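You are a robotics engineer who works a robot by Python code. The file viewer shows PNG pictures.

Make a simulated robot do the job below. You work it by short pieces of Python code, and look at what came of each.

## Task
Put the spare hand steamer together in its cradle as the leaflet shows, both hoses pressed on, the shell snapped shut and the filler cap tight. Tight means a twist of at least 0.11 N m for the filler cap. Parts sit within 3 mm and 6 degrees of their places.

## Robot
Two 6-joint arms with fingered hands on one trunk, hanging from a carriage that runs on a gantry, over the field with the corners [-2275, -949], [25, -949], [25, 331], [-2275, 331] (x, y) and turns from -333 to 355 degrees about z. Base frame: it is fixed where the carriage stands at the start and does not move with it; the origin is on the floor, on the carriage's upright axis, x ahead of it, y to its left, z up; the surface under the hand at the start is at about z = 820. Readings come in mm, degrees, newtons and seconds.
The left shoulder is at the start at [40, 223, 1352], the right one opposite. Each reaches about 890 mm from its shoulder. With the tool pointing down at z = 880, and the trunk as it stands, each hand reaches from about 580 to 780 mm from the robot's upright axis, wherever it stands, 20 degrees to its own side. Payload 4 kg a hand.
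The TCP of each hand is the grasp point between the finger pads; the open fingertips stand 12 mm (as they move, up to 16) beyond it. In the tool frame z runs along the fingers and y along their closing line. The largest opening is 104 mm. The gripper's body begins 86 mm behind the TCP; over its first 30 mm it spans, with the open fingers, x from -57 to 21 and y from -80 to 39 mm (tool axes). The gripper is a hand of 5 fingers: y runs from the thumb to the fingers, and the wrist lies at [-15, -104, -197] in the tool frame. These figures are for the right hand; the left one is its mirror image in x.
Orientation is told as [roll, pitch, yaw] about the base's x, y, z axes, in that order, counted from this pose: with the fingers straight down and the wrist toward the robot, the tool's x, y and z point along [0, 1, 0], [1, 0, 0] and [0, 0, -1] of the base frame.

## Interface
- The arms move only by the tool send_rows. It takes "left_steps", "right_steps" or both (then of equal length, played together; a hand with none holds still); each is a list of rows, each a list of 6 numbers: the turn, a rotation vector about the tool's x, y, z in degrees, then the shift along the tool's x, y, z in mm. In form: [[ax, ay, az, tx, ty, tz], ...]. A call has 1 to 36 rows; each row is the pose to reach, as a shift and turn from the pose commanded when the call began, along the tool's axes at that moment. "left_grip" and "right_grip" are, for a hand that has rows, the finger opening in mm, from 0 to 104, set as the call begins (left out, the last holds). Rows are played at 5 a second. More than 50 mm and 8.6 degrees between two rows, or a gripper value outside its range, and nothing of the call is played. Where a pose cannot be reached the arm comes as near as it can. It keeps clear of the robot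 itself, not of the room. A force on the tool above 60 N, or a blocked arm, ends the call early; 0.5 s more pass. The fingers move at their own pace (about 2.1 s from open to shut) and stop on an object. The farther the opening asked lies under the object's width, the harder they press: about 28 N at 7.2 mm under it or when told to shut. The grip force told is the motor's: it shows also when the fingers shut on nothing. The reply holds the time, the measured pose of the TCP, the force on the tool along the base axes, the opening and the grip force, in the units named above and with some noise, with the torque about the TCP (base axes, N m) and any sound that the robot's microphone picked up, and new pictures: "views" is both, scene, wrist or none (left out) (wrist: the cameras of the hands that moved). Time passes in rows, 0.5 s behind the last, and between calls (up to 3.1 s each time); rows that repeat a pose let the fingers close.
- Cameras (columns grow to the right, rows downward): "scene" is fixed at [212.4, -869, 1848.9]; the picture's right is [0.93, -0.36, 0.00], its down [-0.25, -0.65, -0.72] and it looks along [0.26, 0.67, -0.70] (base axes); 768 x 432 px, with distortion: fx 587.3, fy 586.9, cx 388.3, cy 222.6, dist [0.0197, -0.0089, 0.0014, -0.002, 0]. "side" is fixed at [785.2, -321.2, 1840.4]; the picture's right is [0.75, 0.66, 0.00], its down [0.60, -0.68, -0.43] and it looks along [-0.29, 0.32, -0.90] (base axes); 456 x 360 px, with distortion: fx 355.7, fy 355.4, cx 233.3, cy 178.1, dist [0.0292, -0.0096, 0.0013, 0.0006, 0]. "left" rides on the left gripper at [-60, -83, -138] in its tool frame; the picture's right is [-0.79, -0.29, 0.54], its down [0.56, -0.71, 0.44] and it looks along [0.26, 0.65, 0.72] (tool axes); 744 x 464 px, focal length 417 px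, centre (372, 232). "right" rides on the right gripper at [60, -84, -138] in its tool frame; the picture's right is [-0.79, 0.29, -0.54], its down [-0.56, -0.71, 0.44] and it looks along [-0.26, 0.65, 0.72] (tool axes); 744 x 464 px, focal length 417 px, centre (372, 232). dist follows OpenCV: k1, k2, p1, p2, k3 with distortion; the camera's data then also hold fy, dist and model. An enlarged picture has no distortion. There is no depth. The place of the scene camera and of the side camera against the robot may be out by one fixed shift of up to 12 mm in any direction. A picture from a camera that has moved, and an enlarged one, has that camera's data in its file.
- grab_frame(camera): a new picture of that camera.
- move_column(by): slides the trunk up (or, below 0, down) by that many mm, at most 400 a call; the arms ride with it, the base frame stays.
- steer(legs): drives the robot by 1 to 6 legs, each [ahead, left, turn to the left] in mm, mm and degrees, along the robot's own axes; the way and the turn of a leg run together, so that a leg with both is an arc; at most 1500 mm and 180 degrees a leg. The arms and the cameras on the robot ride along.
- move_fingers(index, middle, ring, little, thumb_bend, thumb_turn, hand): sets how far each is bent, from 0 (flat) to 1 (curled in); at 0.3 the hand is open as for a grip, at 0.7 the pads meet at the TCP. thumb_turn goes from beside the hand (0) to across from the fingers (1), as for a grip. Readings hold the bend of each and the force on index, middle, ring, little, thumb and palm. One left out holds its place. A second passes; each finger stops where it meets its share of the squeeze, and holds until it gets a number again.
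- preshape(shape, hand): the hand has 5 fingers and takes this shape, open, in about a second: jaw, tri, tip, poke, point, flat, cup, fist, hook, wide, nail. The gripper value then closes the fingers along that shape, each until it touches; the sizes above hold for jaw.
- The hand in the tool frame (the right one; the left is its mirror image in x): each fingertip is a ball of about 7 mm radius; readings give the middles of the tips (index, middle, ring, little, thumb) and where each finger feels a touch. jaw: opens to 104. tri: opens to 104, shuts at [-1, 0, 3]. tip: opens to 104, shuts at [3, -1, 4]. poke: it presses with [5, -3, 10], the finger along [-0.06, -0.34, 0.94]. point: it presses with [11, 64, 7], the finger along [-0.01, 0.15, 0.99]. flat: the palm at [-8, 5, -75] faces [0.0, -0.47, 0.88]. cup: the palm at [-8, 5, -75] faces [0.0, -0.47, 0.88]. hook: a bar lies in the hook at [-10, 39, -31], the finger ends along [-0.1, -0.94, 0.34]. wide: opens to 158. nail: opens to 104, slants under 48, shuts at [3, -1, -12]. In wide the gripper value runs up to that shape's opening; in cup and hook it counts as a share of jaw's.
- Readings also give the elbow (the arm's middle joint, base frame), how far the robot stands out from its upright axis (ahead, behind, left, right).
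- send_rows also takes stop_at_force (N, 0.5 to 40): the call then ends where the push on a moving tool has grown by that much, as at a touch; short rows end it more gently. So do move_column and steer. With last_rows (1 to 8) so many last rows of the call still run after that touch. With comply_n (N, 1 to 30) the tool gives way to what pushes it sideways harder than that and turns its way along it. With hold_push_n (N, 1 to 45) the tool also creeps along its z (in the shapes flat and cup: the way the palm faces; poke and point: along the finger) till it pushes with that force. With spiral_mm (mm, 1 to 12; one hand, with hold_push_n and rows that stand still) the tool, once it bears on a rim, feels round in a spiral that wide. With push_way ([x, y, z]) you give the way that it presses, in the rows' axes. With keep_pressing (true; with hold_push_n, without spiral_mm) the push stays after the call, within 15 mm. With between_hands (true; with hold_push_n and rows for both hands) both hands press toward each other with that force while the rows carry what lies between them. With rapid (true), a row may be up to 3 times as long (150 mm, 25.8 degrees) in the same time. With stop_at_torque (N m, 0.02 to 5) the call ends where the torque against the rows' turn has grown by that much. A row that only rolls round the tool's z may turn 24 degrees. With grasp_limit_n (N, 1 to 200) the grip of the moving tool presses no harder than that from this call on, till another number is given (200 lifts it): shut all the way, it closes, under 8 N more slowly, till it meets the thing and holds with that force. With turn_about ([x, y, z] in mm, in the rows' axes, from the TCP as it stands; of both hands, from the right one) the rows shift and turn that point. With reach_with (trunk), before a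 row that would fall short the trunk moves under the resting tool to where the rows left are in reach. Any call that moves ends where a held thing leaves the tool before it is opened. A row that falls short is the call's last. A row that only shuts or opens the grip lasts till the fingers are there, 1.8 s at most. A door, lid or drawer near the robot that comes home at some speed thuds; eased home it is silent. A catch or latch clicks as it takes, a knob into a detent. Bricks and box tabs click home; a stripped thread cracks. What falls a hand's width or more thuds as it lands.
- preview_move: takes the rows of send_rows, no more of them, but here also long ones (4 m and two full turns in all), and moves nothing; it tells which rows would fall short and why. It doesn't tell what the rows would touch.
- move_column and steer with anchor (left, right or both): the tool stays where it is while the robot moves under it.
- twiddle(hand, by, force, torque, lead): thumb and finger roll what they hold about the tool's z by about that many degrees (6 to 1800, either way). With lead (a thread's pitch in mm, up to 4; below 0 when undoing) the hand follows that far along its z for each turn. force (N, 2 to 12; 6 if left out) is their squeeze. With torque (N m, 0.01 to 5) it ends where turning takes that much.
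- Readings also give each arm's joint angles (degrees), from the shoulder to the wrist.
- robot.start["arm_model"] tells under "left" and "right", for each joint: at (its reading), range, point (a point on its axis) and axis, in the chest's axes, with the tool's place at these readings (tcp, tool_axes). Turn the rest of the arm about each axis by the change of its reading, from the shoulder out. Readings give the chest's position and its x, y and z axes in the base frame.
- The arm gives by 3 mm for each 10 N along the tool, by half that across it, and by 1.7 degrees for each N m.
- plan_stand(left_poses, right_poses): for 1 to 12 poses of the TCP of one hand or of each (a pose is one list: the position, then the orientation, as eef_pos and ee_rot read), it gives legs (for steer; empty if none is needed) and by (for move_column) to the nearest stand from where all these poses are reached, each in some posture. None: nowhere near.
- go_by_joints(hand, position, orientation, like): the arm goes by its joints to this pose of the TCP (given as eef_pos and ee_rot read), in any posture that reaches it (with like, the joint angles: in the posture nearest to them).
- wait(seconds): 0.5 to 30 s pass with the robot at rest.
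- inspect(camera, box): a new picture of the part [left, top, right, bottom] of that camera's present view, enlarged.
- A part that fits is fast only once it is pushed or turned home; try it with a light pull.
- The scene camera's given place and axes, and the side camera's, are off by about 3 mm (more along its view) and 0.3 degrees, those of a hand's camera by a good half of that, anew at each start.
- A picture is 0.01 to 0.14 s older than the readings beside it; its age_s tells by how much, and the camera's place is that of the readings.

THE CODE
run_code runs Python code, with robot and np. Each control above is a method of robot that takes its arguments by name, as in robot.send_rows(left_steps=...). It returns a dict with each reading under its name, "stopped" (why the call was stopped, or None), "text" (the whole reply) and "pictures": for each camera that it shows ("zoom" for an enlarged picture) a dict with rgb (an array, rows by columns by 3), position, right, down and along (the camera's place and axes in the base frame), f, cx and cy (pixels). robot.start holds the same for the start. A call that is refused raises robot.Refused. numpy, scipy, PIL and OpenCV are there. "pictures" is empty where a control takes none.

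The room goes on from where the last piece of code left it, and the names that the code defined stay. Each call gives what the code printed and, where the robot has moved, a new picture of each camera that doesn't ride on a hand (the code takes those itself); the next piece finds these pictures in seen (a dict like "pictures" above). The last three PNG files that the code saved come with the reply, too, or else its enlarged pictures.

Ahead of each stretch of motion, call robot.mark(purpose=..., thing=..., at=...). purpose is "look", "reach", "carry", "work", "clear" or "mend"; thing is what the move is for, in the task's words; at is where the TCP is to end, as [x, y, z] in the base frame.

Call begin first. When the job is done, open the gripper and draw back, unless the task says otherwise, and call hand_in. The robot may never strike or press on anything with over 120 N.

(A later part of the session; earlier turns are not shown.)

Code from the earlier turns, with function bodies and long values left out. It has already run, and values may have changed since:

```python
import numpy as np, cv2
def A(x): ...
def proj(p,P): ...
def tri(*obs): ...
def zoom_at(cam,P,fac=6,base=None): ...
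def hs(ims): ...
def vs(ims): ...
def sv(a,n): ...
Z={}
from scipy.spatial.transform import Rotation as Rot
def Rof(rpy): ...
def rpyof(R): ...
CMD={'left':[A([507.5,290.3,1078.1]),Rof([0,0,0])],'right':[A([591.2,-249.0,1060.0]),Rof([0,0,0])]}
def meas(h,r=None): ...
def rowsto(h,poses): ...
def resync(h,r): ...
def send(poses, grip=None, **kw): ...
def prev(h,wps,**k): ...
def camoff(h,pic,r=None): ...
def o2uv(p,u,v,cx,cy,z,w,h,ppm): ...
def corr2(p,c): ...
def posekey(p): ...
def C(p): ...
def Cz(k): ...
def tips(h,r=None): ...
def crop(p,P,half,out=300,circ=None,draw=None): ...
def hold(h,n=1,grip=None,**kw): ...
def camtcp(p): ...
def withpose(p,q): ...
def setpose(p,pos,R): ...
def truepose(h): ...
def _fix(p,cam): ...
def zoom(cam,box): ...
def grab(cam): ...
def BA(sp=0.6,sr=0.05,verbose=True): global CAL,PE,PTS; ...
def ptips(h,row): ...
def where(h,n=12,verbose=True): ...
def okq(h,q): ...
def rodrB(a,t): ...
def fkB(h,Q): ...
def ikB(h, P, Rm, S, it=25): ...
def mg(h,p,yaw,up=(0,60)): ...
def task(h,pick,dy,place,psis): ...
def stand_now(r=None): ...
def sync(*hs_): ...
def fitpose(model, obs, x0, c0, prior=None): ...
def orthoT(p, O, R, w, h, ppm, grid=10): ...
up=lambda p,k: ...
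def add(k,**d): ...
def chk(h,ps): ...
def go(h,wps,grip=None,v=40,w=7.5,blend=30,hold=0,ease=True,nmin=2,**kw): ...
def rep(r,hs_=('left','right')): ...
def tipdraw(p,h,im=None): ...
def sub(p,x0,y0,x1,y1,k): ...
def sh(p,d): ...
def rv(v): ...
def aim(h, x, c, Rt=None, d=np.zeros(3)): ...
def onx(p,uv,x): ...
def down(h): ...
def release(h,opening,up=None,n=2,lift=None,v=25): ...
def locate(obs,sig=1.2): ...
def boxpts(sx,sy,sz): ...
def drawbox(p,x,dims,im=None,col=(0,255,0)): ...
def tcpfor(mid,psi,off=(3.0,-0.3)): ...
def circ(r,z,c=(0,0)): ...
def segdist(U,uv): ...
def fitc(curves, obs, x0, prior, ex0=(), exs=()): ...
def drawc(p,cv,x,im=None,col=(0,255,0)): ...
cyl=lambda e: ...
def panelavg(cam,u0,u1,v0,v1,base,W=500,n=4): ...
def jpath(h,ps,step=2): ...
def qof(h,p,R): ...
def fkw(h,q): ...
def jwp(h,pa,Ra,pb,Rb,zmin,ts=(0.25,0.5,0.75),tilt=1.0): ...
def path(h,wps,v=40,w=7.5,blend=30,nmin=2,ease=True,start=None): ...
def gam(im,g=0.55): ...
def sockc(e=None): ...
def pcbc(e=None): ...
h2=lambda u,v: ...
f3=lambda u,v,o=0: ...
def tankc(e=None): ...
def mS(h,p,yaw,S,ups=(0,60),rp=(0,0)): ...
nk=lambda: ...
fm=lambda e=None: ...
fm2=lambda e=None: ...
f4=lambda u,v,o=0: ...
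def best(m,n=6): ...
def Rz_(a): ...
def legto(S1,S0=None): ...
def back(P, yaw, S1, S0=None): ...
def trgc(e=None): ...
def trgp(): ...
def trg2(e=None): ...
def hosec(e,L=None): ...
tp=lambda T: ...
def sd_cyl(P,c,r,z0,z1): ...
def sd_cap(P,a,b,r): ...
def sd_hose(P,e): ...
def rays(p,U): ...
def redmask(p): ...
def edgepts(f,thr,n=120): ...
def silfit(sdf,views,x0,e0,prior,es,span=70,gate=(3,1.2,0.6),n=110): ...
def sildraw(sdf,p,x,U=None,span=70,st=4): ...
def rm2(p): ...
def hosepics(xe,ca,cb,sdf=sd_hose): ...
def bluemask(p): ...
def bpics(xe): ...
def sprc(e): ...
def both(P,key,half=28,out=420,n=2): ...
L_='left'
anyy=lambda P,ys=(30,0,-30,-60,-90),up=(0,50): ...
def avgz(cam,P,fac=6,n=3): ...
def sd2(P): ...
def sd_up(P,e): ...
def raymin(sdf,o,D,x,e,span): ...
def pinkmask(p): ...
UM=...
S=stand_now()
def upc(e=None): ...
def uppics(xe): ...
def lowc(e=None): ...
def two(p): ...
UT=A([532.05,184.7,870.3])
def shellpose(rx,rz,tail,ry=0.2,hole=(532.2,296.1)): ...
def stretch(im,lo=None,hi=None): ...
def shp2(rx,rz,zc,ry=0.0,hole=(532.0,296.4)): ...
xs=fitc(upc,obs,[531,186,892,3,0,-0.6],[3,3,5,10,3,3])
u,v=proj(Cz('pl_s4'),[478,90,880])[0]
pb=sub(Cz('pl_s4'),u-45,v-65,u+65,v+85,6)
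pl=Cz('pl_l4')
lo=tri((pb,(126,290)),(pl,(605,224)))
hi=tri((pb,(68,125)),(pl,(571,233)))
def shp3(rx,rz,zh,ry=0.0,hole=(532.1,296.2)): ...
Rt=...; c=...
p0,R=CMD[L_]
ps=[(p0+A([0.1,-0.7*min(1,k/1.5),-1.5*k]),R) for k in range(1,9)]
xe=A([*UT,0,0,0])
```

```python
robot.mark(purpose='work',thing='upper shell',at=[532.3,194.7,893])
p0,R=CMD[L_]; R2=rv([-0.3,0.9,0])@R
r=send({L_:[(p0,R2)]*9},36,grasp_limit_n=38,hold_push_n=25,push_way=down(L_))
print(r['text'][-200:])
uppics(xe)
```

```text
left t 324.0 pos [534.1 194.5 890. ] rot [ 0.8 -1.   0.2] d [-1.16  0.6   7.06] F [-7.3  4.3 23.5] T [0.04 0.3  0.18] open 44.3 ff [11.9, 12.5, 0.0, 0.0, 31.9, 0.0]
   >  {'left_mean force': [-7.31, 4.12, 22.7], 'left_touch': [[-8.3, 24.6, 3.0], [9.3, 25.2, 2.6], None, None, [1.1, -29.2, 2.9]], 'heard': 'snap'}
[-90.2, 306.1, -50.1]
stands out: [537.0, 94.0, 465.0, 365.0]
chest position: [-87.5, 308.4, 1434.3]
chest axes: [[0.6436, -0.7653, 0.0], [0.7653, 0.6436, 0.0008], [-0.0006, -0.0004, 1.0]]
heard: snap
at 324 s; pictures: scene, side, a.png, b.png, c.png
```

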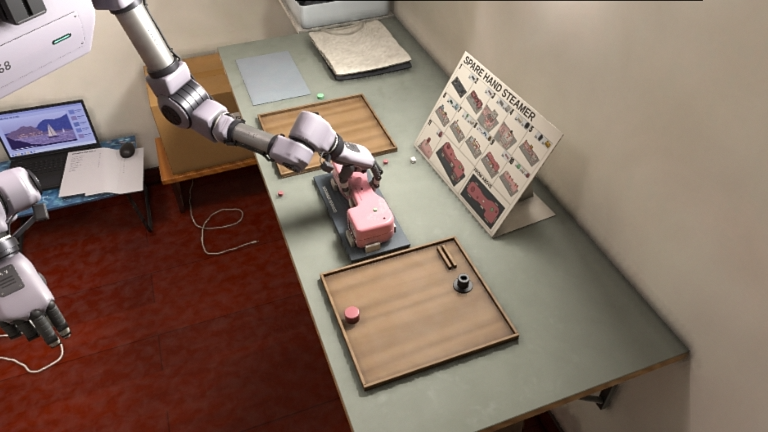

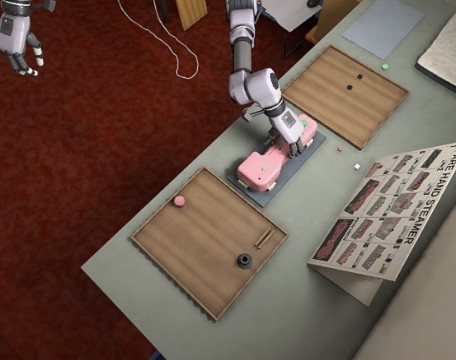

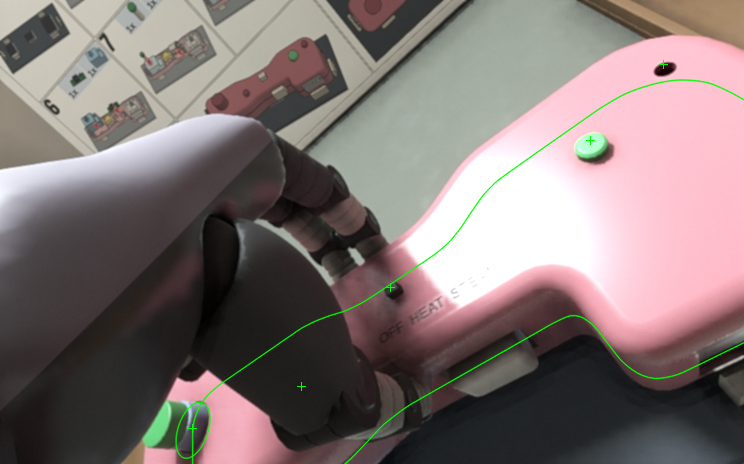

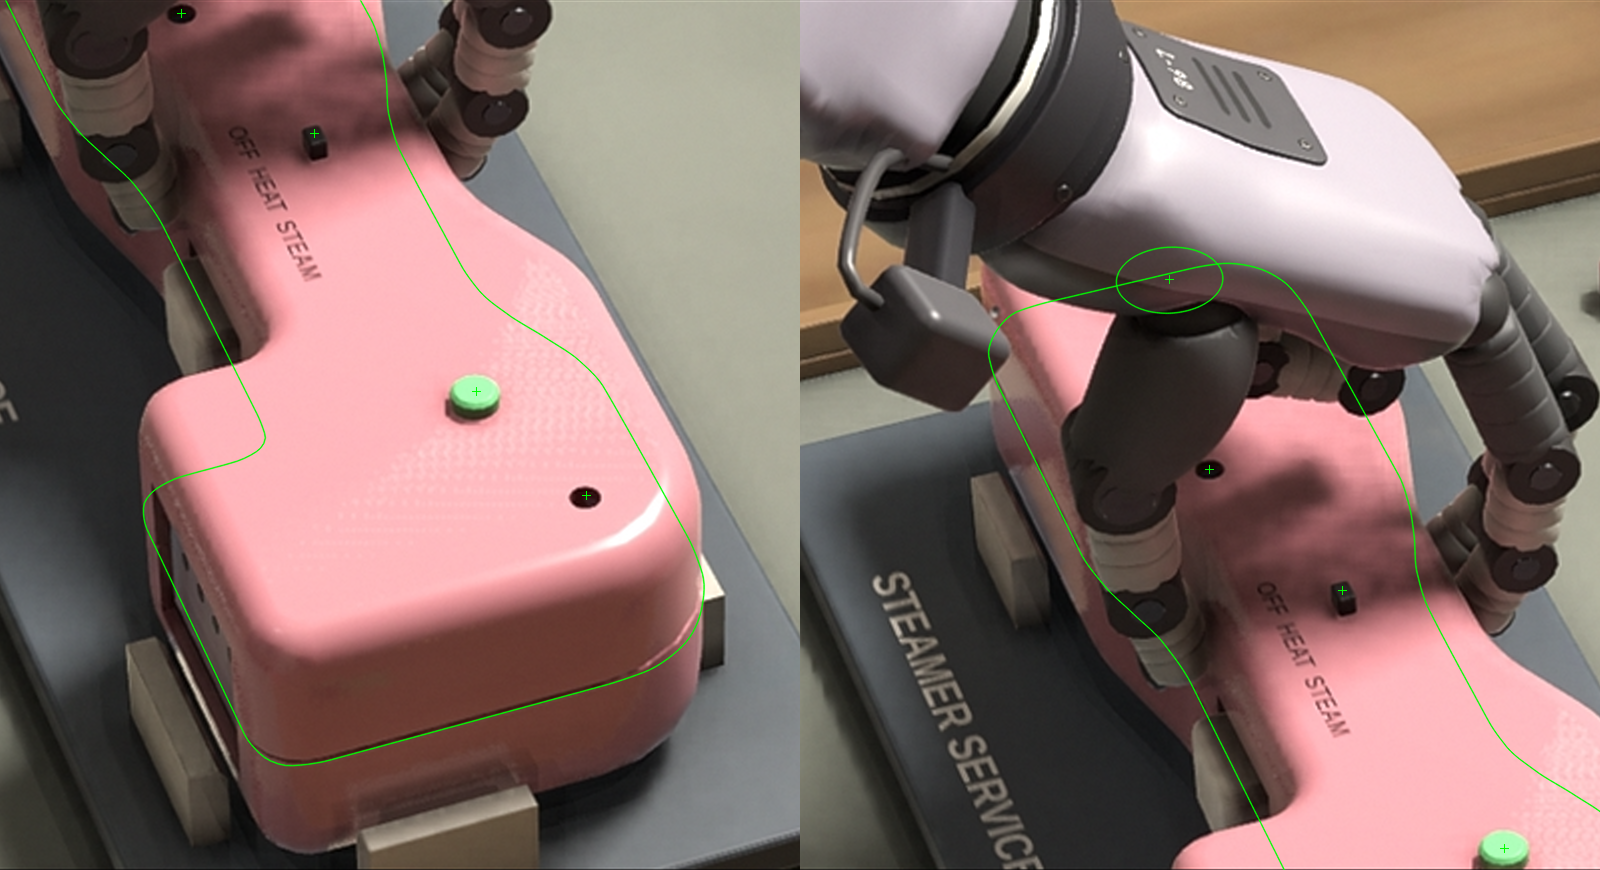

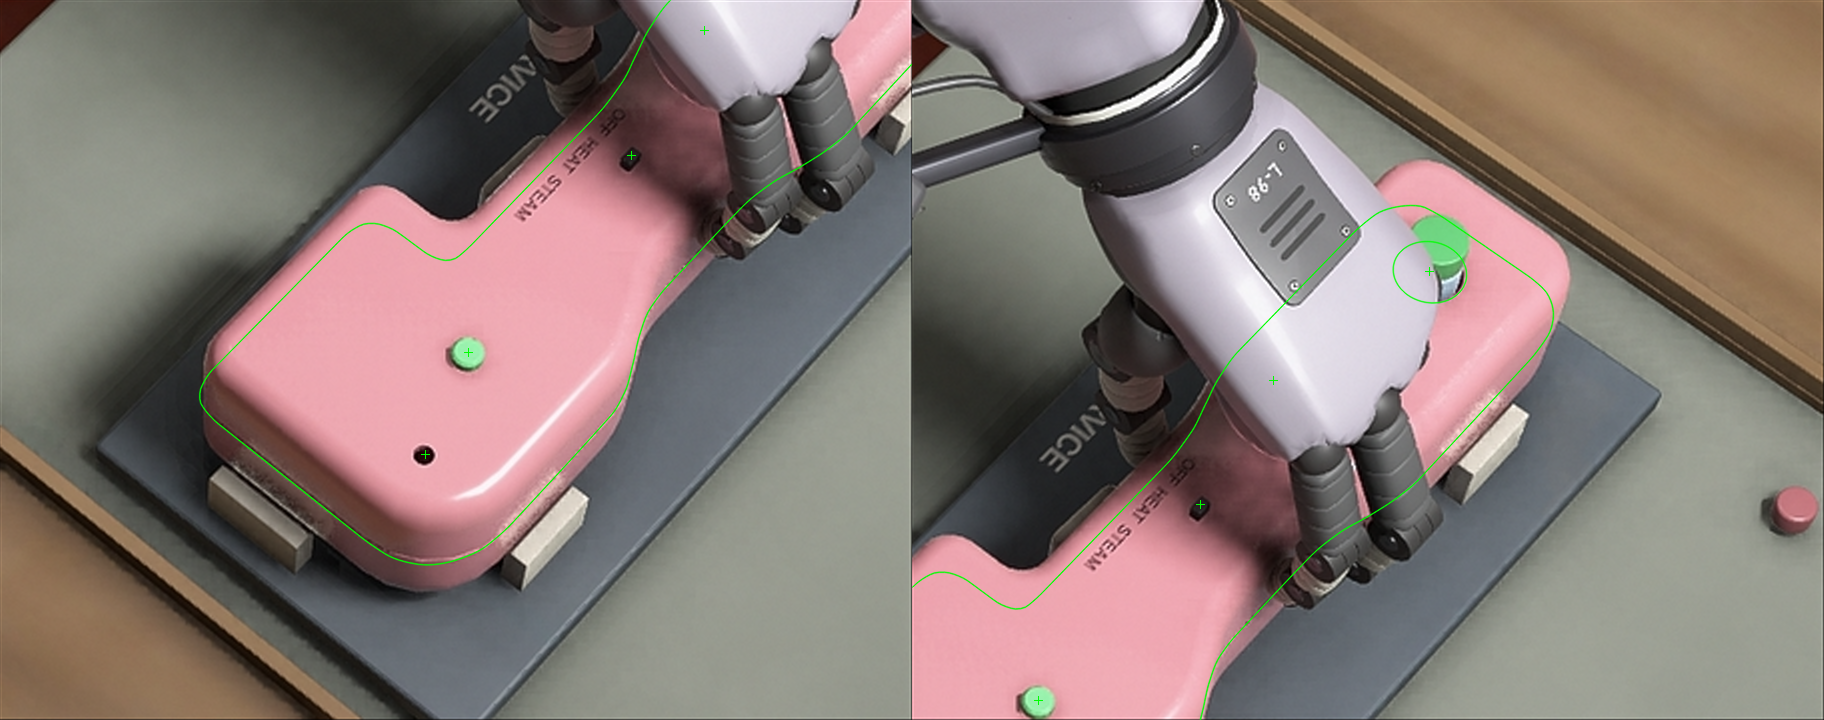

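```python
def cylc(e): return dict(t=circ(e[0]-e[2],0),w=circ(e[0],-e[2]),b=circ(e[0],-e[1]),c=A([0,0,0.]))
def sd_can(P,e): return sd_cyl(P,(0,0),e[0]-e[2],-e[1]+e[2]*0+0.0,-e[2])-e[2] if False else np.maximum(sd_cyl(P,(0,0),e[0]-e[2],-e[1]-5,-e[2])-e[2],-e[1]-P[...,2])
def greenmask(p):
    a=cv2.GaussianBlur(np.asarray(p['rgb']).astype('float32'),(0,0),1.0); return (a[...,1]-a[...,0])/(a[...,1]+15)
im1=both((585,747,825),'le',20,n=3); im2=both((657.5,349.2,826),'p1',16,n=3); im3=both((352.5,323.5,826),'p2',16,n=3); im4=both((737,331,825),'sl',16,n=3)
P=[Z['le_scene'],Z['le_side']]
xle,V=silfit(sd_can,[(p,edgepts(greenmask(p),0.2)) for p in P],[584,746,831,0,0,0],[11.5,12,2.5],[5,5,5,.1,.1,.1],[3,3,1],span=20)
ims=[sildraw(sd_can,p,xle,U,span=20) for p,U,D in V]
XP={}
for k,x0 in(('p1',[657.5,349.2,831]),('p2',[352.5,323.5,830.5])):
    P=[Z[k+'_scene'],Z[k+'_side']]
    XP[k],V=silfit(sd_can,[(p,edgepts(redmask(p),0.22)) for p in P],[*x0,0,0,0],[7,8,1.2],[5,5,5,.1,.1,.1],[3,3,.5],span=20)
    ims+=[sildraw(sd_can,p,XP[k],U,span=20) for p,U,D in V]
sv(vs([hs(ims[:4]),hs(ims[4:]+[im4])]),'a.png')
S=stand_now()
for yw in(30,15,0,-15,-30,-45,-60): print(yw,np.round(mS(L_,(585,747,834),yw,S,(0,40))),np.round(mS(L_,(537,96,915),yw,S,(0,30))))
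```

```text
sil [582.62 747.28 829.53   0.     0.     0.    10.51   9.83   1.08] rms 0.17 [111, 118]
sil [657.66 349.81 831.76   0.     0.     0.     6.65   7.53   0.96] rms 0.16 [111, 111]
Traceback (most recent call last):
  File "code227", line 12, in <module>
    XP[k],V=silfit(sd_can,[(p,edgepts(redmask(p),0.22)) for p in P],[*x0,0,0,0],[7,8,1.2],[5,5,5,.1,.1,.1],[3,3,.5],span=20)
                              ~~~~~~~^^^^^^^^^^^^^^^^^
  File "code175", line 26, in edgepts
    m=(f>thr).astype('uint8'); cs,_=cv2.findContours(m,cv2.RETR_LIST,cv2.CHAIN_APPROX_NONE); U=np.vstack([c[:,0] for c in cs if len(c)>25]).astype(float)
                                                                                               ~~~~~~~~~^^^^^^^^^^^^^^^^^^^^^^^^^^^^^^^^^^^
ValueError: need at least one array to concatenate
at 324 s; pictures: 2276_zoom.png, 2278_zoom.png, 2280_zoom.png
```

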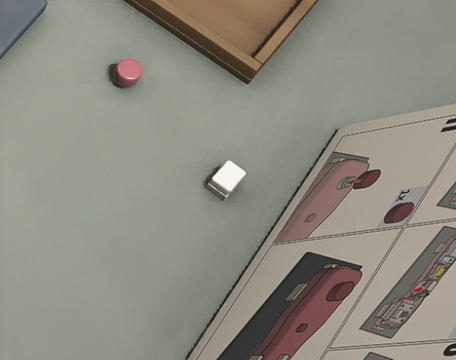

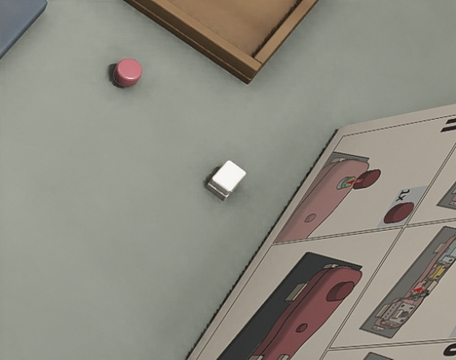

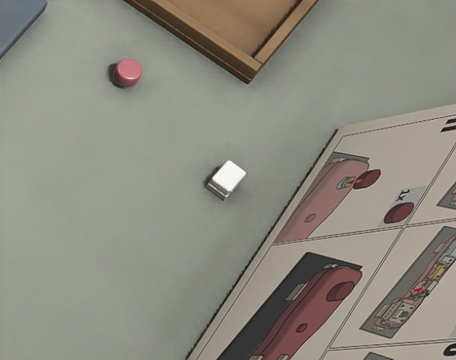

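```python
sv(vs([hs(ims[:4]),hs([im4])]),'a.png')
S=stand_now()
for yw in(60,45,30,15,0,-15,-30,-45,-60): print(yw,np.round(mS(L_,(583,747,834),yw,S,(0,))),np.round(mS(L_,(583,747,870),yw,S,(0,))),np.round(mS(L_,(537,96,915),yw,S,(0,30))),np.round(ikB(L_,A([[583,747,834]]),Rof([0,0,yw])[None],A([S]))[0]))
```

```text
60 [29.] [28.] [9.] [[-26.  49.  54.  20. -45. 110.]]
45 [23.] [22.] [19.] [[-32.  50.  55.  16. -33. 104.]]
30 [10.] [12.] [19.] [[-35.  50.  53.  12. -20.  97.]]
15 [-3.] [-11.] [18.] [[-35.  50.  49.  16.  -7.  82.]]
0 [-27.] [-15.] [19.] [[-29.  49.  31. -16.  17.  96.]]
-15 [-20.] [-37.] [24.] [[-10.  47.   2. -25.  41.  79.]]
-30 [-20.] [-20.] [28.] [[-26.  48.  22. -21.  41.  77.]]
-45 [-20.] [-20.] [31.] [[-27.  49.  22. -24.  49.  69.]]
-60 [-20.] [-20.] [35.] [[-13.  49.   2. -37.  66.  57.]]
at 324 s; pictures: a.png
```

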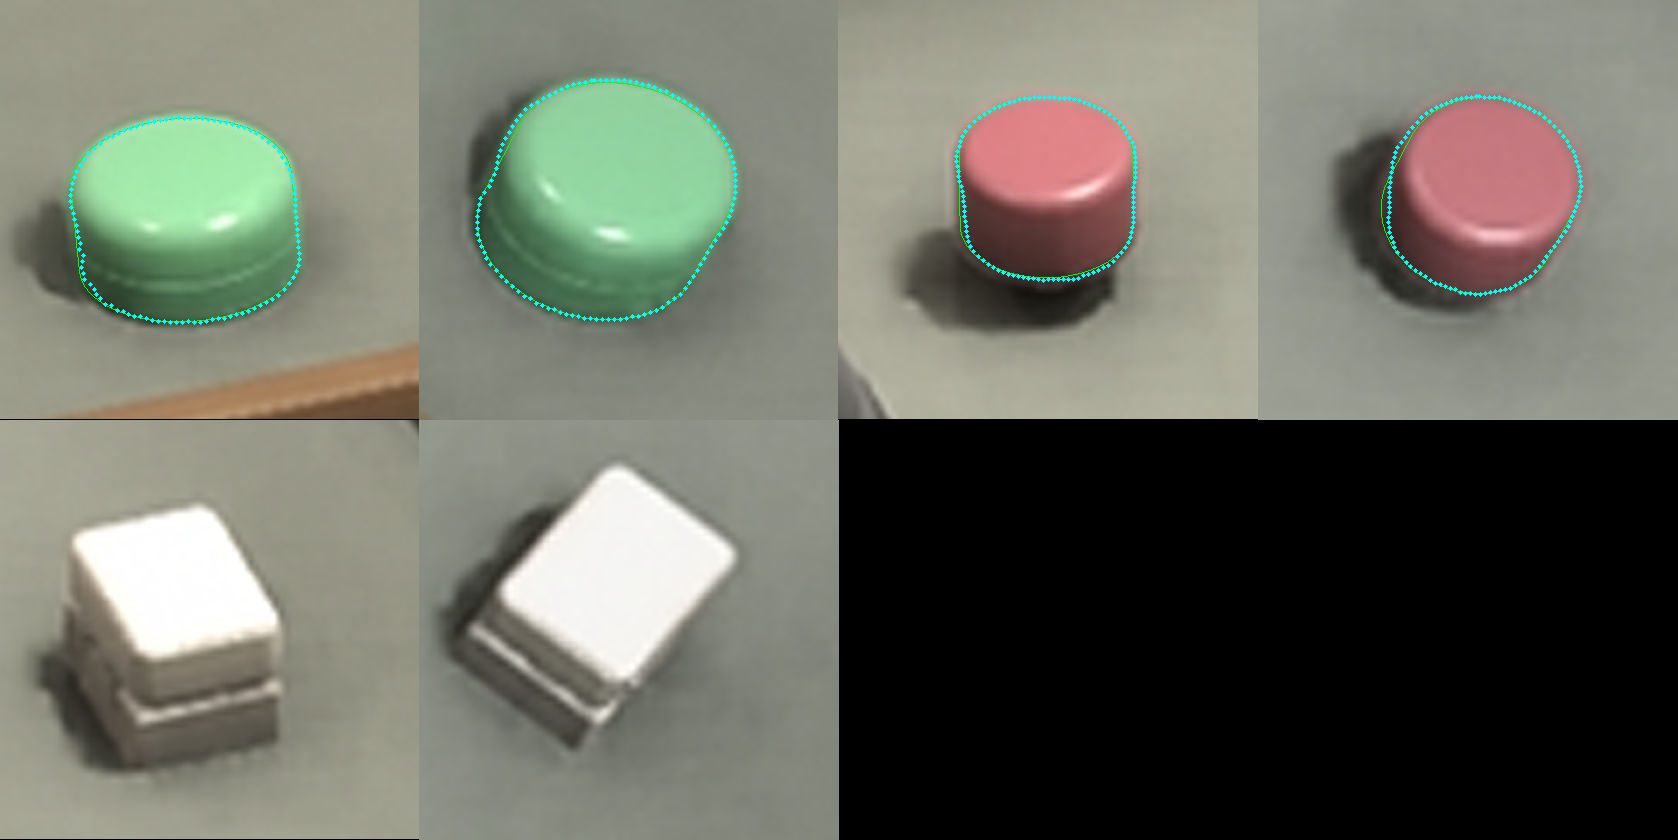

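```python
sync(L_)
robot.mark(purpose='clear',thing='upper shell',at=[533,196,935])
p0,R=CMD[L_]; a=A([532.3,194.7,891.5])
ps=[(a,R)]*3+path(L_,[(a+A([0,0,40]),(0,0,0))],v=22,start=(a,R)); chk(L_,ps); r=send({L_:ps},68)
LE=A([582.6,747.3,0]); pl_=tcpfor(LE,50,(1.3,0.3))
robot.mark(purpose='reach',thing='lens',at=[pl_[0],pl_[1],832])
ps=path(L_,[((560,250,948),(0,0,4)),((615,430,925),(0,0,22)),((600,640,880),(0,0,45)),((pl_[0],pl_[1],868),(0,0,50)),((pl_[0],pl_[1],850),None)],v=45,blend=[25,80,60,10]); jpath(L_,ps); chk(L_,ps)
r=send({L_:ps},36)
Z['l23']=zoom_at('left',[583,747,835],3.5); sv(sildraw(sd_can,Cz('l23'),xle,span=20),'a.png')
Z['c_s1']=avgz('scene',[530,110,885]); Z['c_d']=avgz('side',[531,190,885],3.3); Z['c_s2']=avgz('scene',[530,260,885])
sv(hs([sub(Cz(k),200,0,600,435,2)['rgb'] for k in('c_s1','c_s2')]),'b.png'); sv(up(Z['c_d'],2),'c.png'); sync(L_)
```

```text
where left [532.14 194.75 880.38] [ 1.13 -0.69 -0.12] was [535.26 193.9  882.94] read [534.1 194.5 890. ] rms 0.28 tips [[-7.9, 28.9, 3.0], [10.1, 29.0, 2.8], [1.0, -34.0, 3.1]]
left t 325.9 pos [531.5 194.5 931.8] rot [-0.2 -0.1  0. ] d [-0.8 -0.2  0.3] F [-1.2 -0.2 -0.8] T [0. 0. 0.] open 67.0 ff [0.0, 0.1, 0.1, 0.0, 0.0, 0.0]
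1 [539. 209. 936.] 1 [  4.  11.  92. -19. -73.  54.] 0.0 34
3 [568. 277. 945.] 7 [ -1.  22.  95. -10. -75.  62.] 0.0 40
5 [592. 355. 935.] 15 [ -8.  33.  94.  -3. -73.  73.] 0.0 42
7 [608. 436. 922.] 23 [-16.  43.  91.   4. -69.  86.] 0.0 46
9 [609. 517. 906.] 32 [-25.  50.  88.   9. -63.  99.] 0.0 41
11 [603. 598. 889.] 40 [-33.  55.  82.  14. -57. 109.] 0.0 33
13 [594. 679. 876.] 47 [-39.  57.  74.  18. -48. 115.] 0.1 27
15 [584. 745. 864.] 50 [-40.  56.  64.  21. -40. 113.] 0.0 26
16 [583. 746. 850.] 50 [-35.  53.  60.  19. -39. 110.] 0.0 31
left t 329.5 pos [583.6 747.7 849.4] rot [-0.4  0.3 49.8] d [ 0.2   1.47 -0.6 ] F [0.  0.5 0.9] T [-0.02  0.02 -0.01] open 37.0 ff [0.1, 0.1, 0.1, 0.1, 0.1, 0.1]
where left [583.4  746.19 849.71] [-0.06 -0.02 49.99] was [583.4  746.23 850.  ] read [583.6 747.7 849.4] rms 0.28 tips [[-7.9, 25.1, 4.0], [10.1, 25.0, 3.8], [-0.1, -26.0, 2.9]]
at 329 s; pictures: scene, side, a.png, b.png, c.png
```

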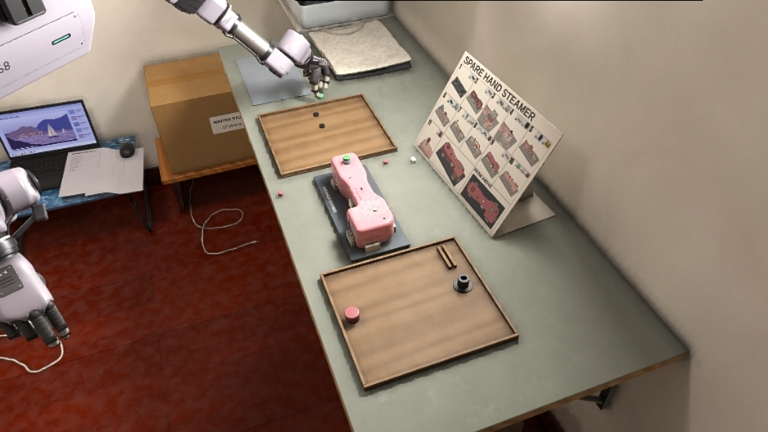

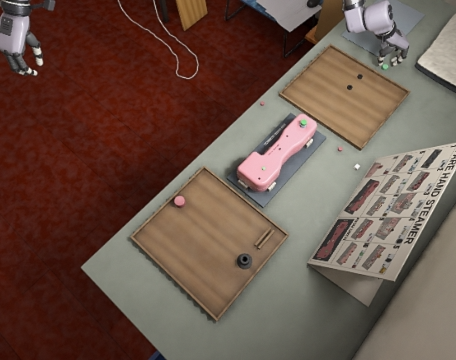

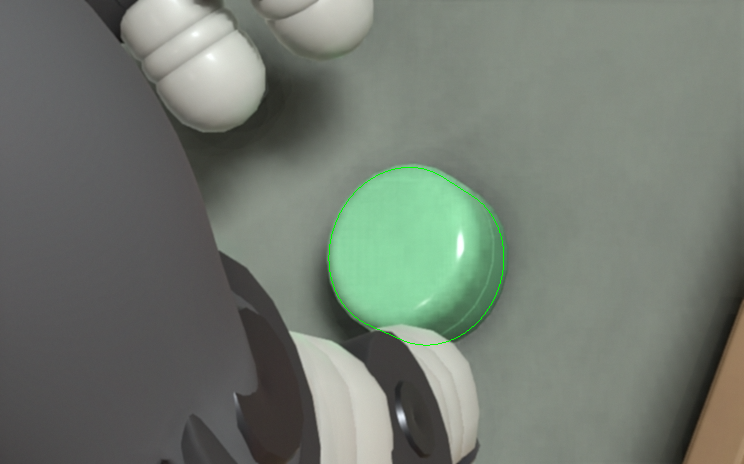

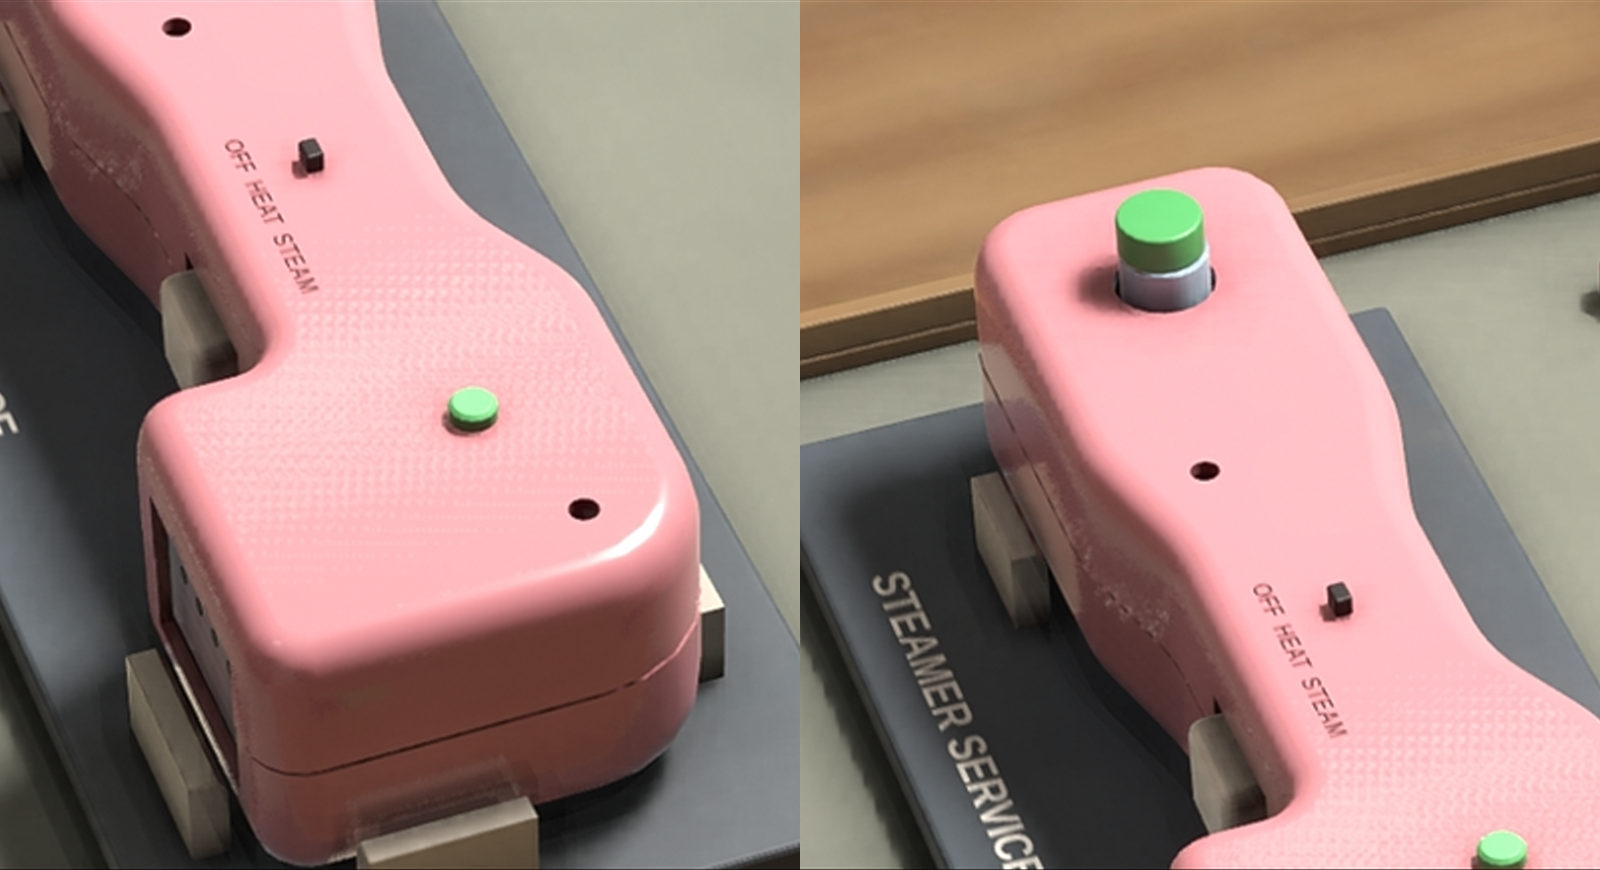

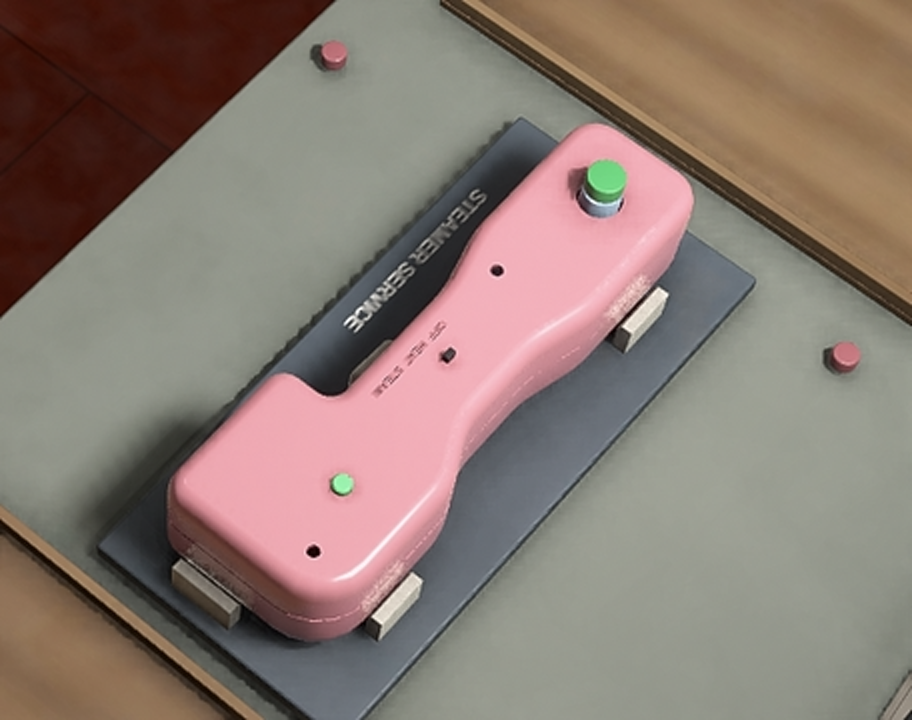

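```python
p0,R=CMD[L_]
ps=[(A([p0[0],p0[1],z]),R) for z in[846,841.5,837.5,835,833.5,832.6]]
chk(L_,ps); r=send({L_:ps},stop_at_force=1.5)
r=hold(L_,1,grip=8,grasp_limit_n=11)
Z['l24']=zoom_at('left',[583,747,832],3.5); sv(sildraw(sd_can,Cz('l24'),xle,span=20),'a.png')
s1=sub(Cz('c_s1'),200,0,600,435,2); s2=sub(Cz('c_s2'),200,0,600,435,2)
F={n:UT+v for n,v in UM.items()}; F['big']=A([532.2,296,919.6])
ims=[]
for cam in('scene','side'):
    row=[]
    for n,P in F.items():
        p=C(avgz(cam,P,6,2)); Z['f_'+n+cam]=p; row.append(crop(p,P,15,360,{'big':9.5,'h1':3,'h2':3,'led':5,'stub':3}[n]))
    ims.append(hs(row))
sv(vs(ims),'b.png'); print(F)
```

```text
left t 331.0 pos [583.  746.7 832.5] rot [-0.3  0.1 49.8] d [-0.4   0.51 -0.1 ] F [-1.3 -0.1  0.6] T [ 0.02 -0.02 -0.01] open 37.0 ff [0.0, 0.0, 0.1, 0.0, 0.0, 0.0]
left t 332.3 pos [583.  746.7 832.6] rot [-0.3  0.1 49.8] d [-0.4   0.51  0.  ] F [ 0.4 -0.4 -0.2] T [-0.02  0.02 -0.04] open 18.8 ff [3.8, 4.5, 0.0, 0.0, 7.9, 0.0]
   >  {'left_mean force': [-0.12, 0.05, 0.05], 'left_touch': [[-4.5, 10.4, 3.6], [6.5, 11.0, 3.1], None, None, [0.7, -9.1, 2.3]]}
{'big': array([532.2, 296. , 919.6]), 'h1': array([520.15, 231.8 , 901.5 ]), 'stub': array([532.05, 179.7 , 906.3 ]), 'led': array([537.25,  96.3 , 904.6 ]), 'h2': array([548.25,  63.6 , 901.6 ])}
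at 332 s; pictures: scene, side, a.png, b.png
```

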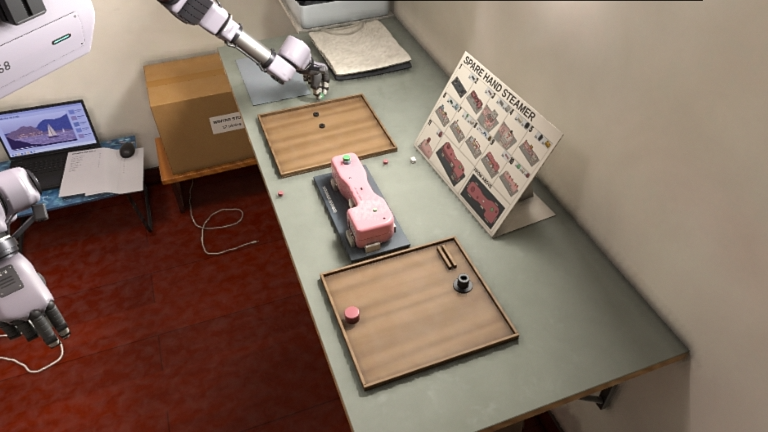

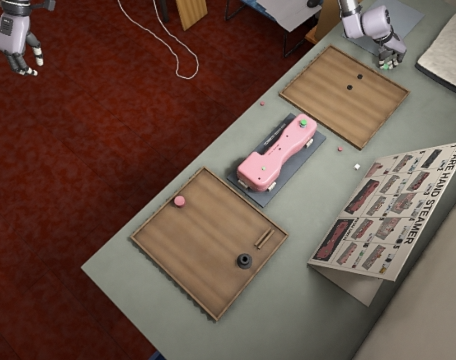

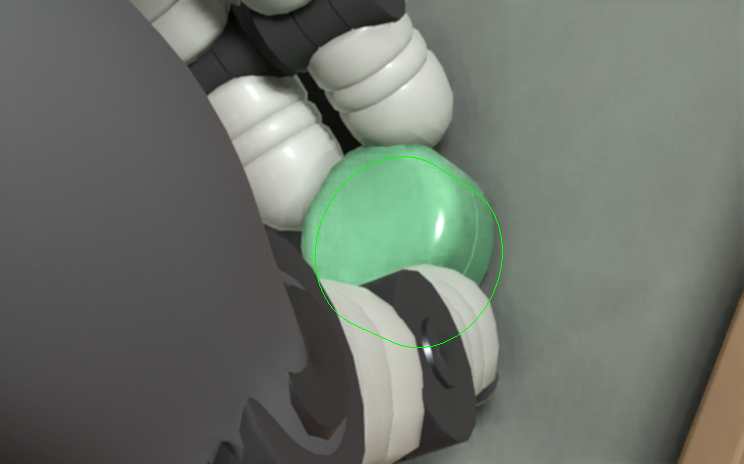

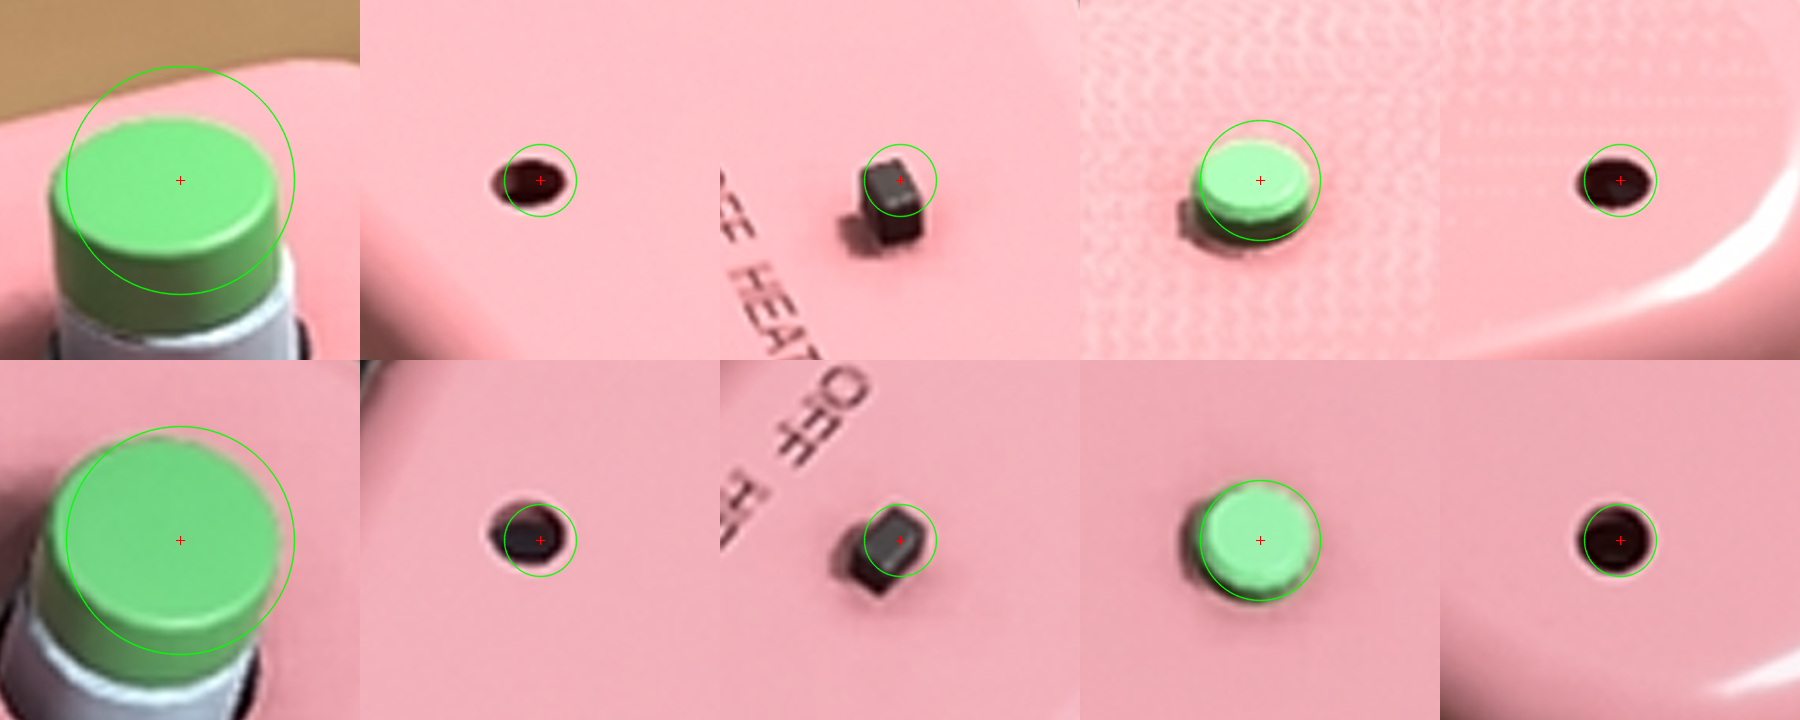

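```python
a=grab('scene'); b=grab('side'); c=grab('left')
sv(up(a['rgb'],2) if True else a['rgb'],'a.png') if False else None
from PIL import Image
Image.fromarray(np.asarray(a['rgb']).astype('uint8')).resize((1536,864),Image.BICUBIC).save('a.png')
Image.fromarray(np.asarray(b['rgb']).astype('uint8')).resize((1140,900),Image.BICUBIC).save('b.png')
Image.fromarray(np.asarray(c['rgb']).astype('uint8')).save('c.png')
```

```text
at 332 s; pictures: a.png, b.png, c.png
```

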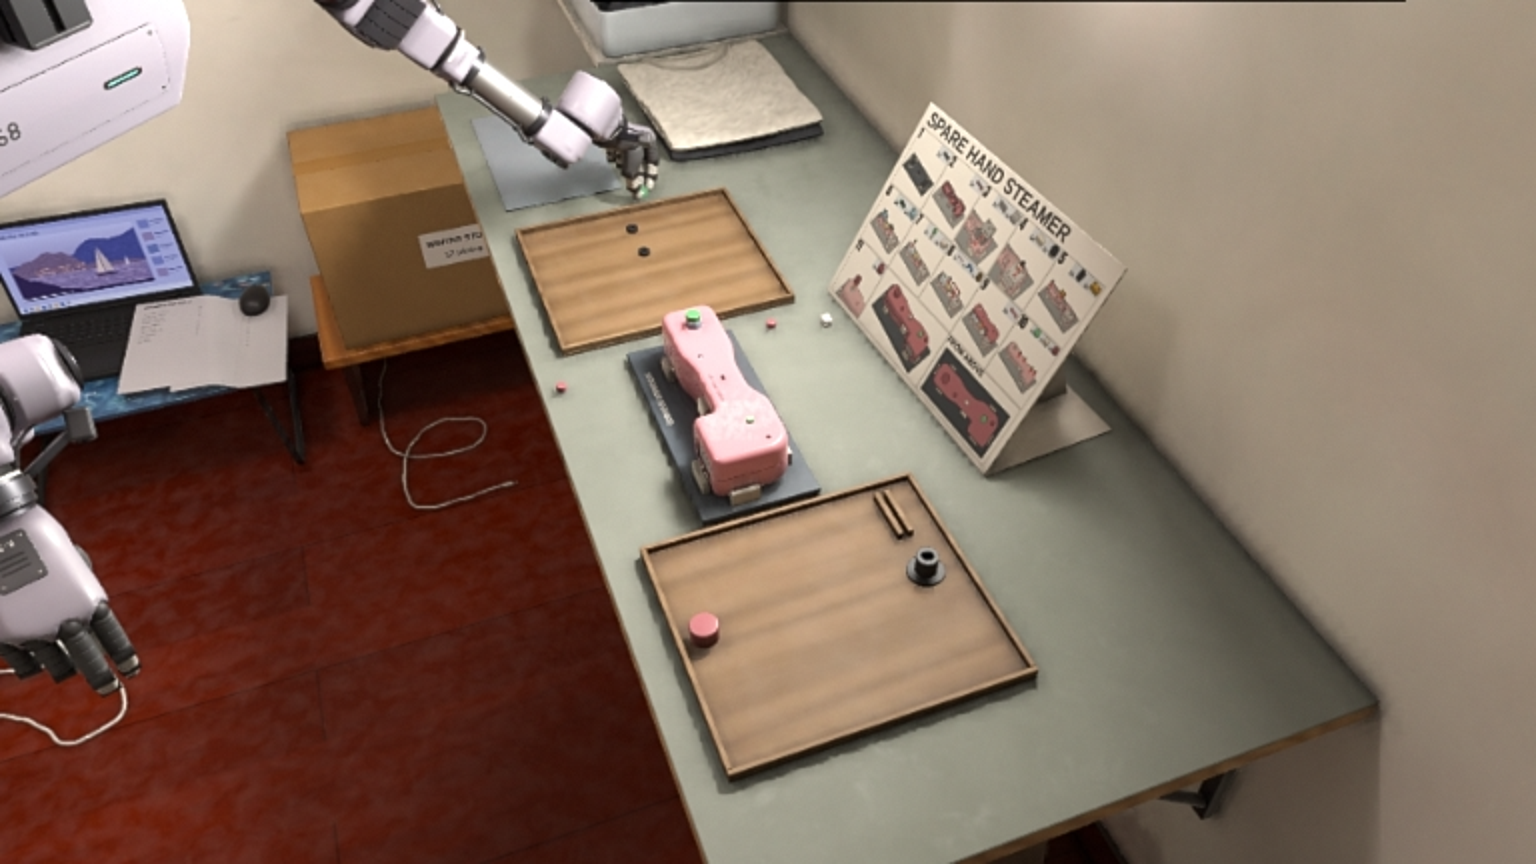

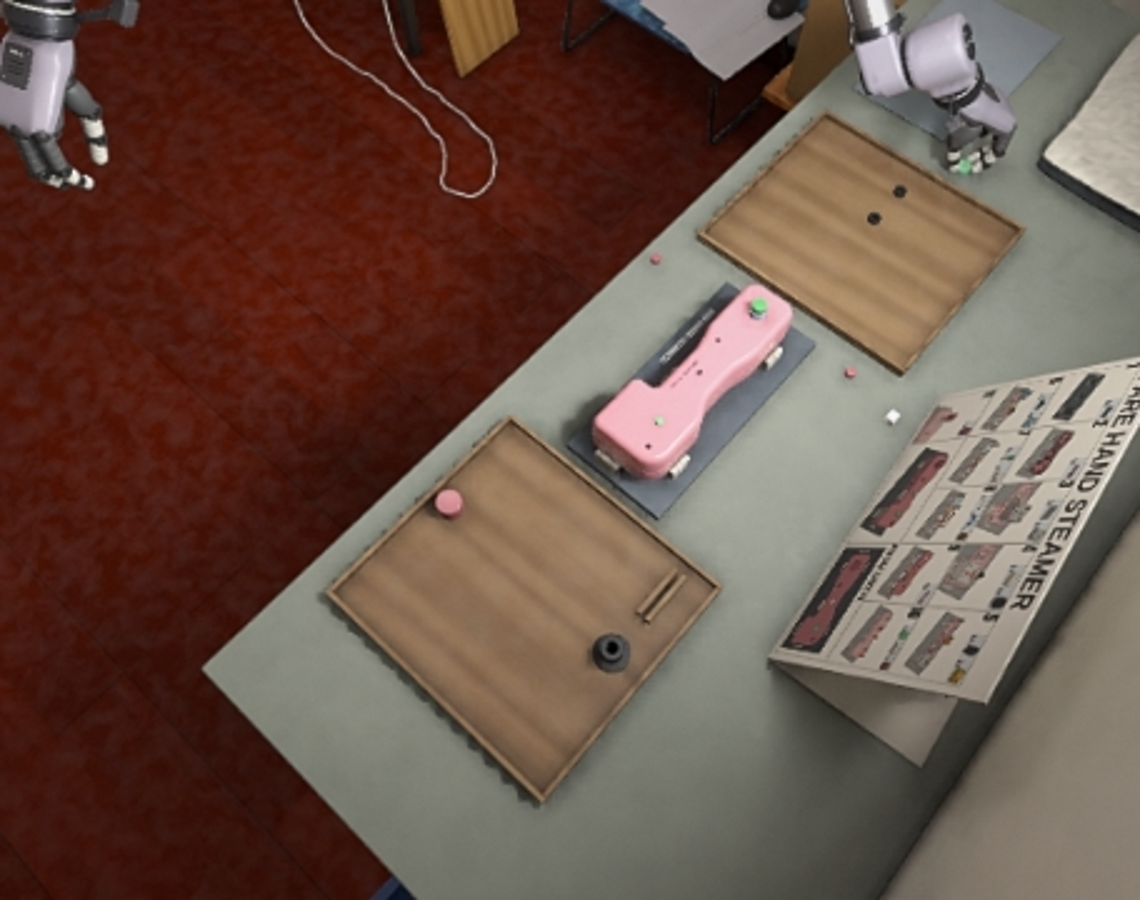

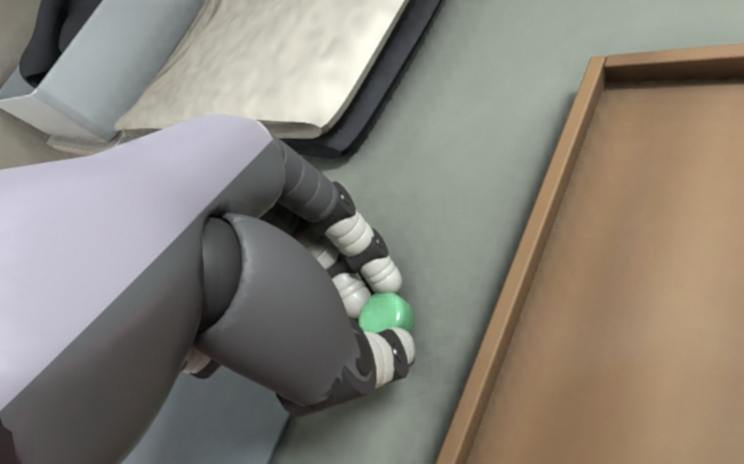

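```python
def zav(cam,box,n=4):
    p=zoom(cam,box); p['rgb']=np.mean([np.asarray(p['rgb']).astype(float)]+[zoom(cam,box)['rgb'] for i in range(n-1)],0).astype('uint8'); return p
p=zav('scene',[440,150,568,242]); print(p['rgb'].shape)
sv(cv2.resize(p['rgb'],None,fx=2,fy=2,interpolation=cv2.INTER_CUBIC),'a.png')
p=zav('side',[304,215,400,290]); im=np.rot90(p['rgb'],1).copy()
sv(cv2.resize(im,None,fx=2.5,fy=2.5,interpolation=cv2.INTER_CUBIC),'b.png')
p=zav('scene',[405,110,501,190])
sv(cv2.resize(p['rgb'],None,fx=2,fy=2,interpolation=cv2.INTER_CUBIC),'c.png')
```

```text
(435, 768, 3)
at 332 s; pictures: a.png, b.png, c.png
```

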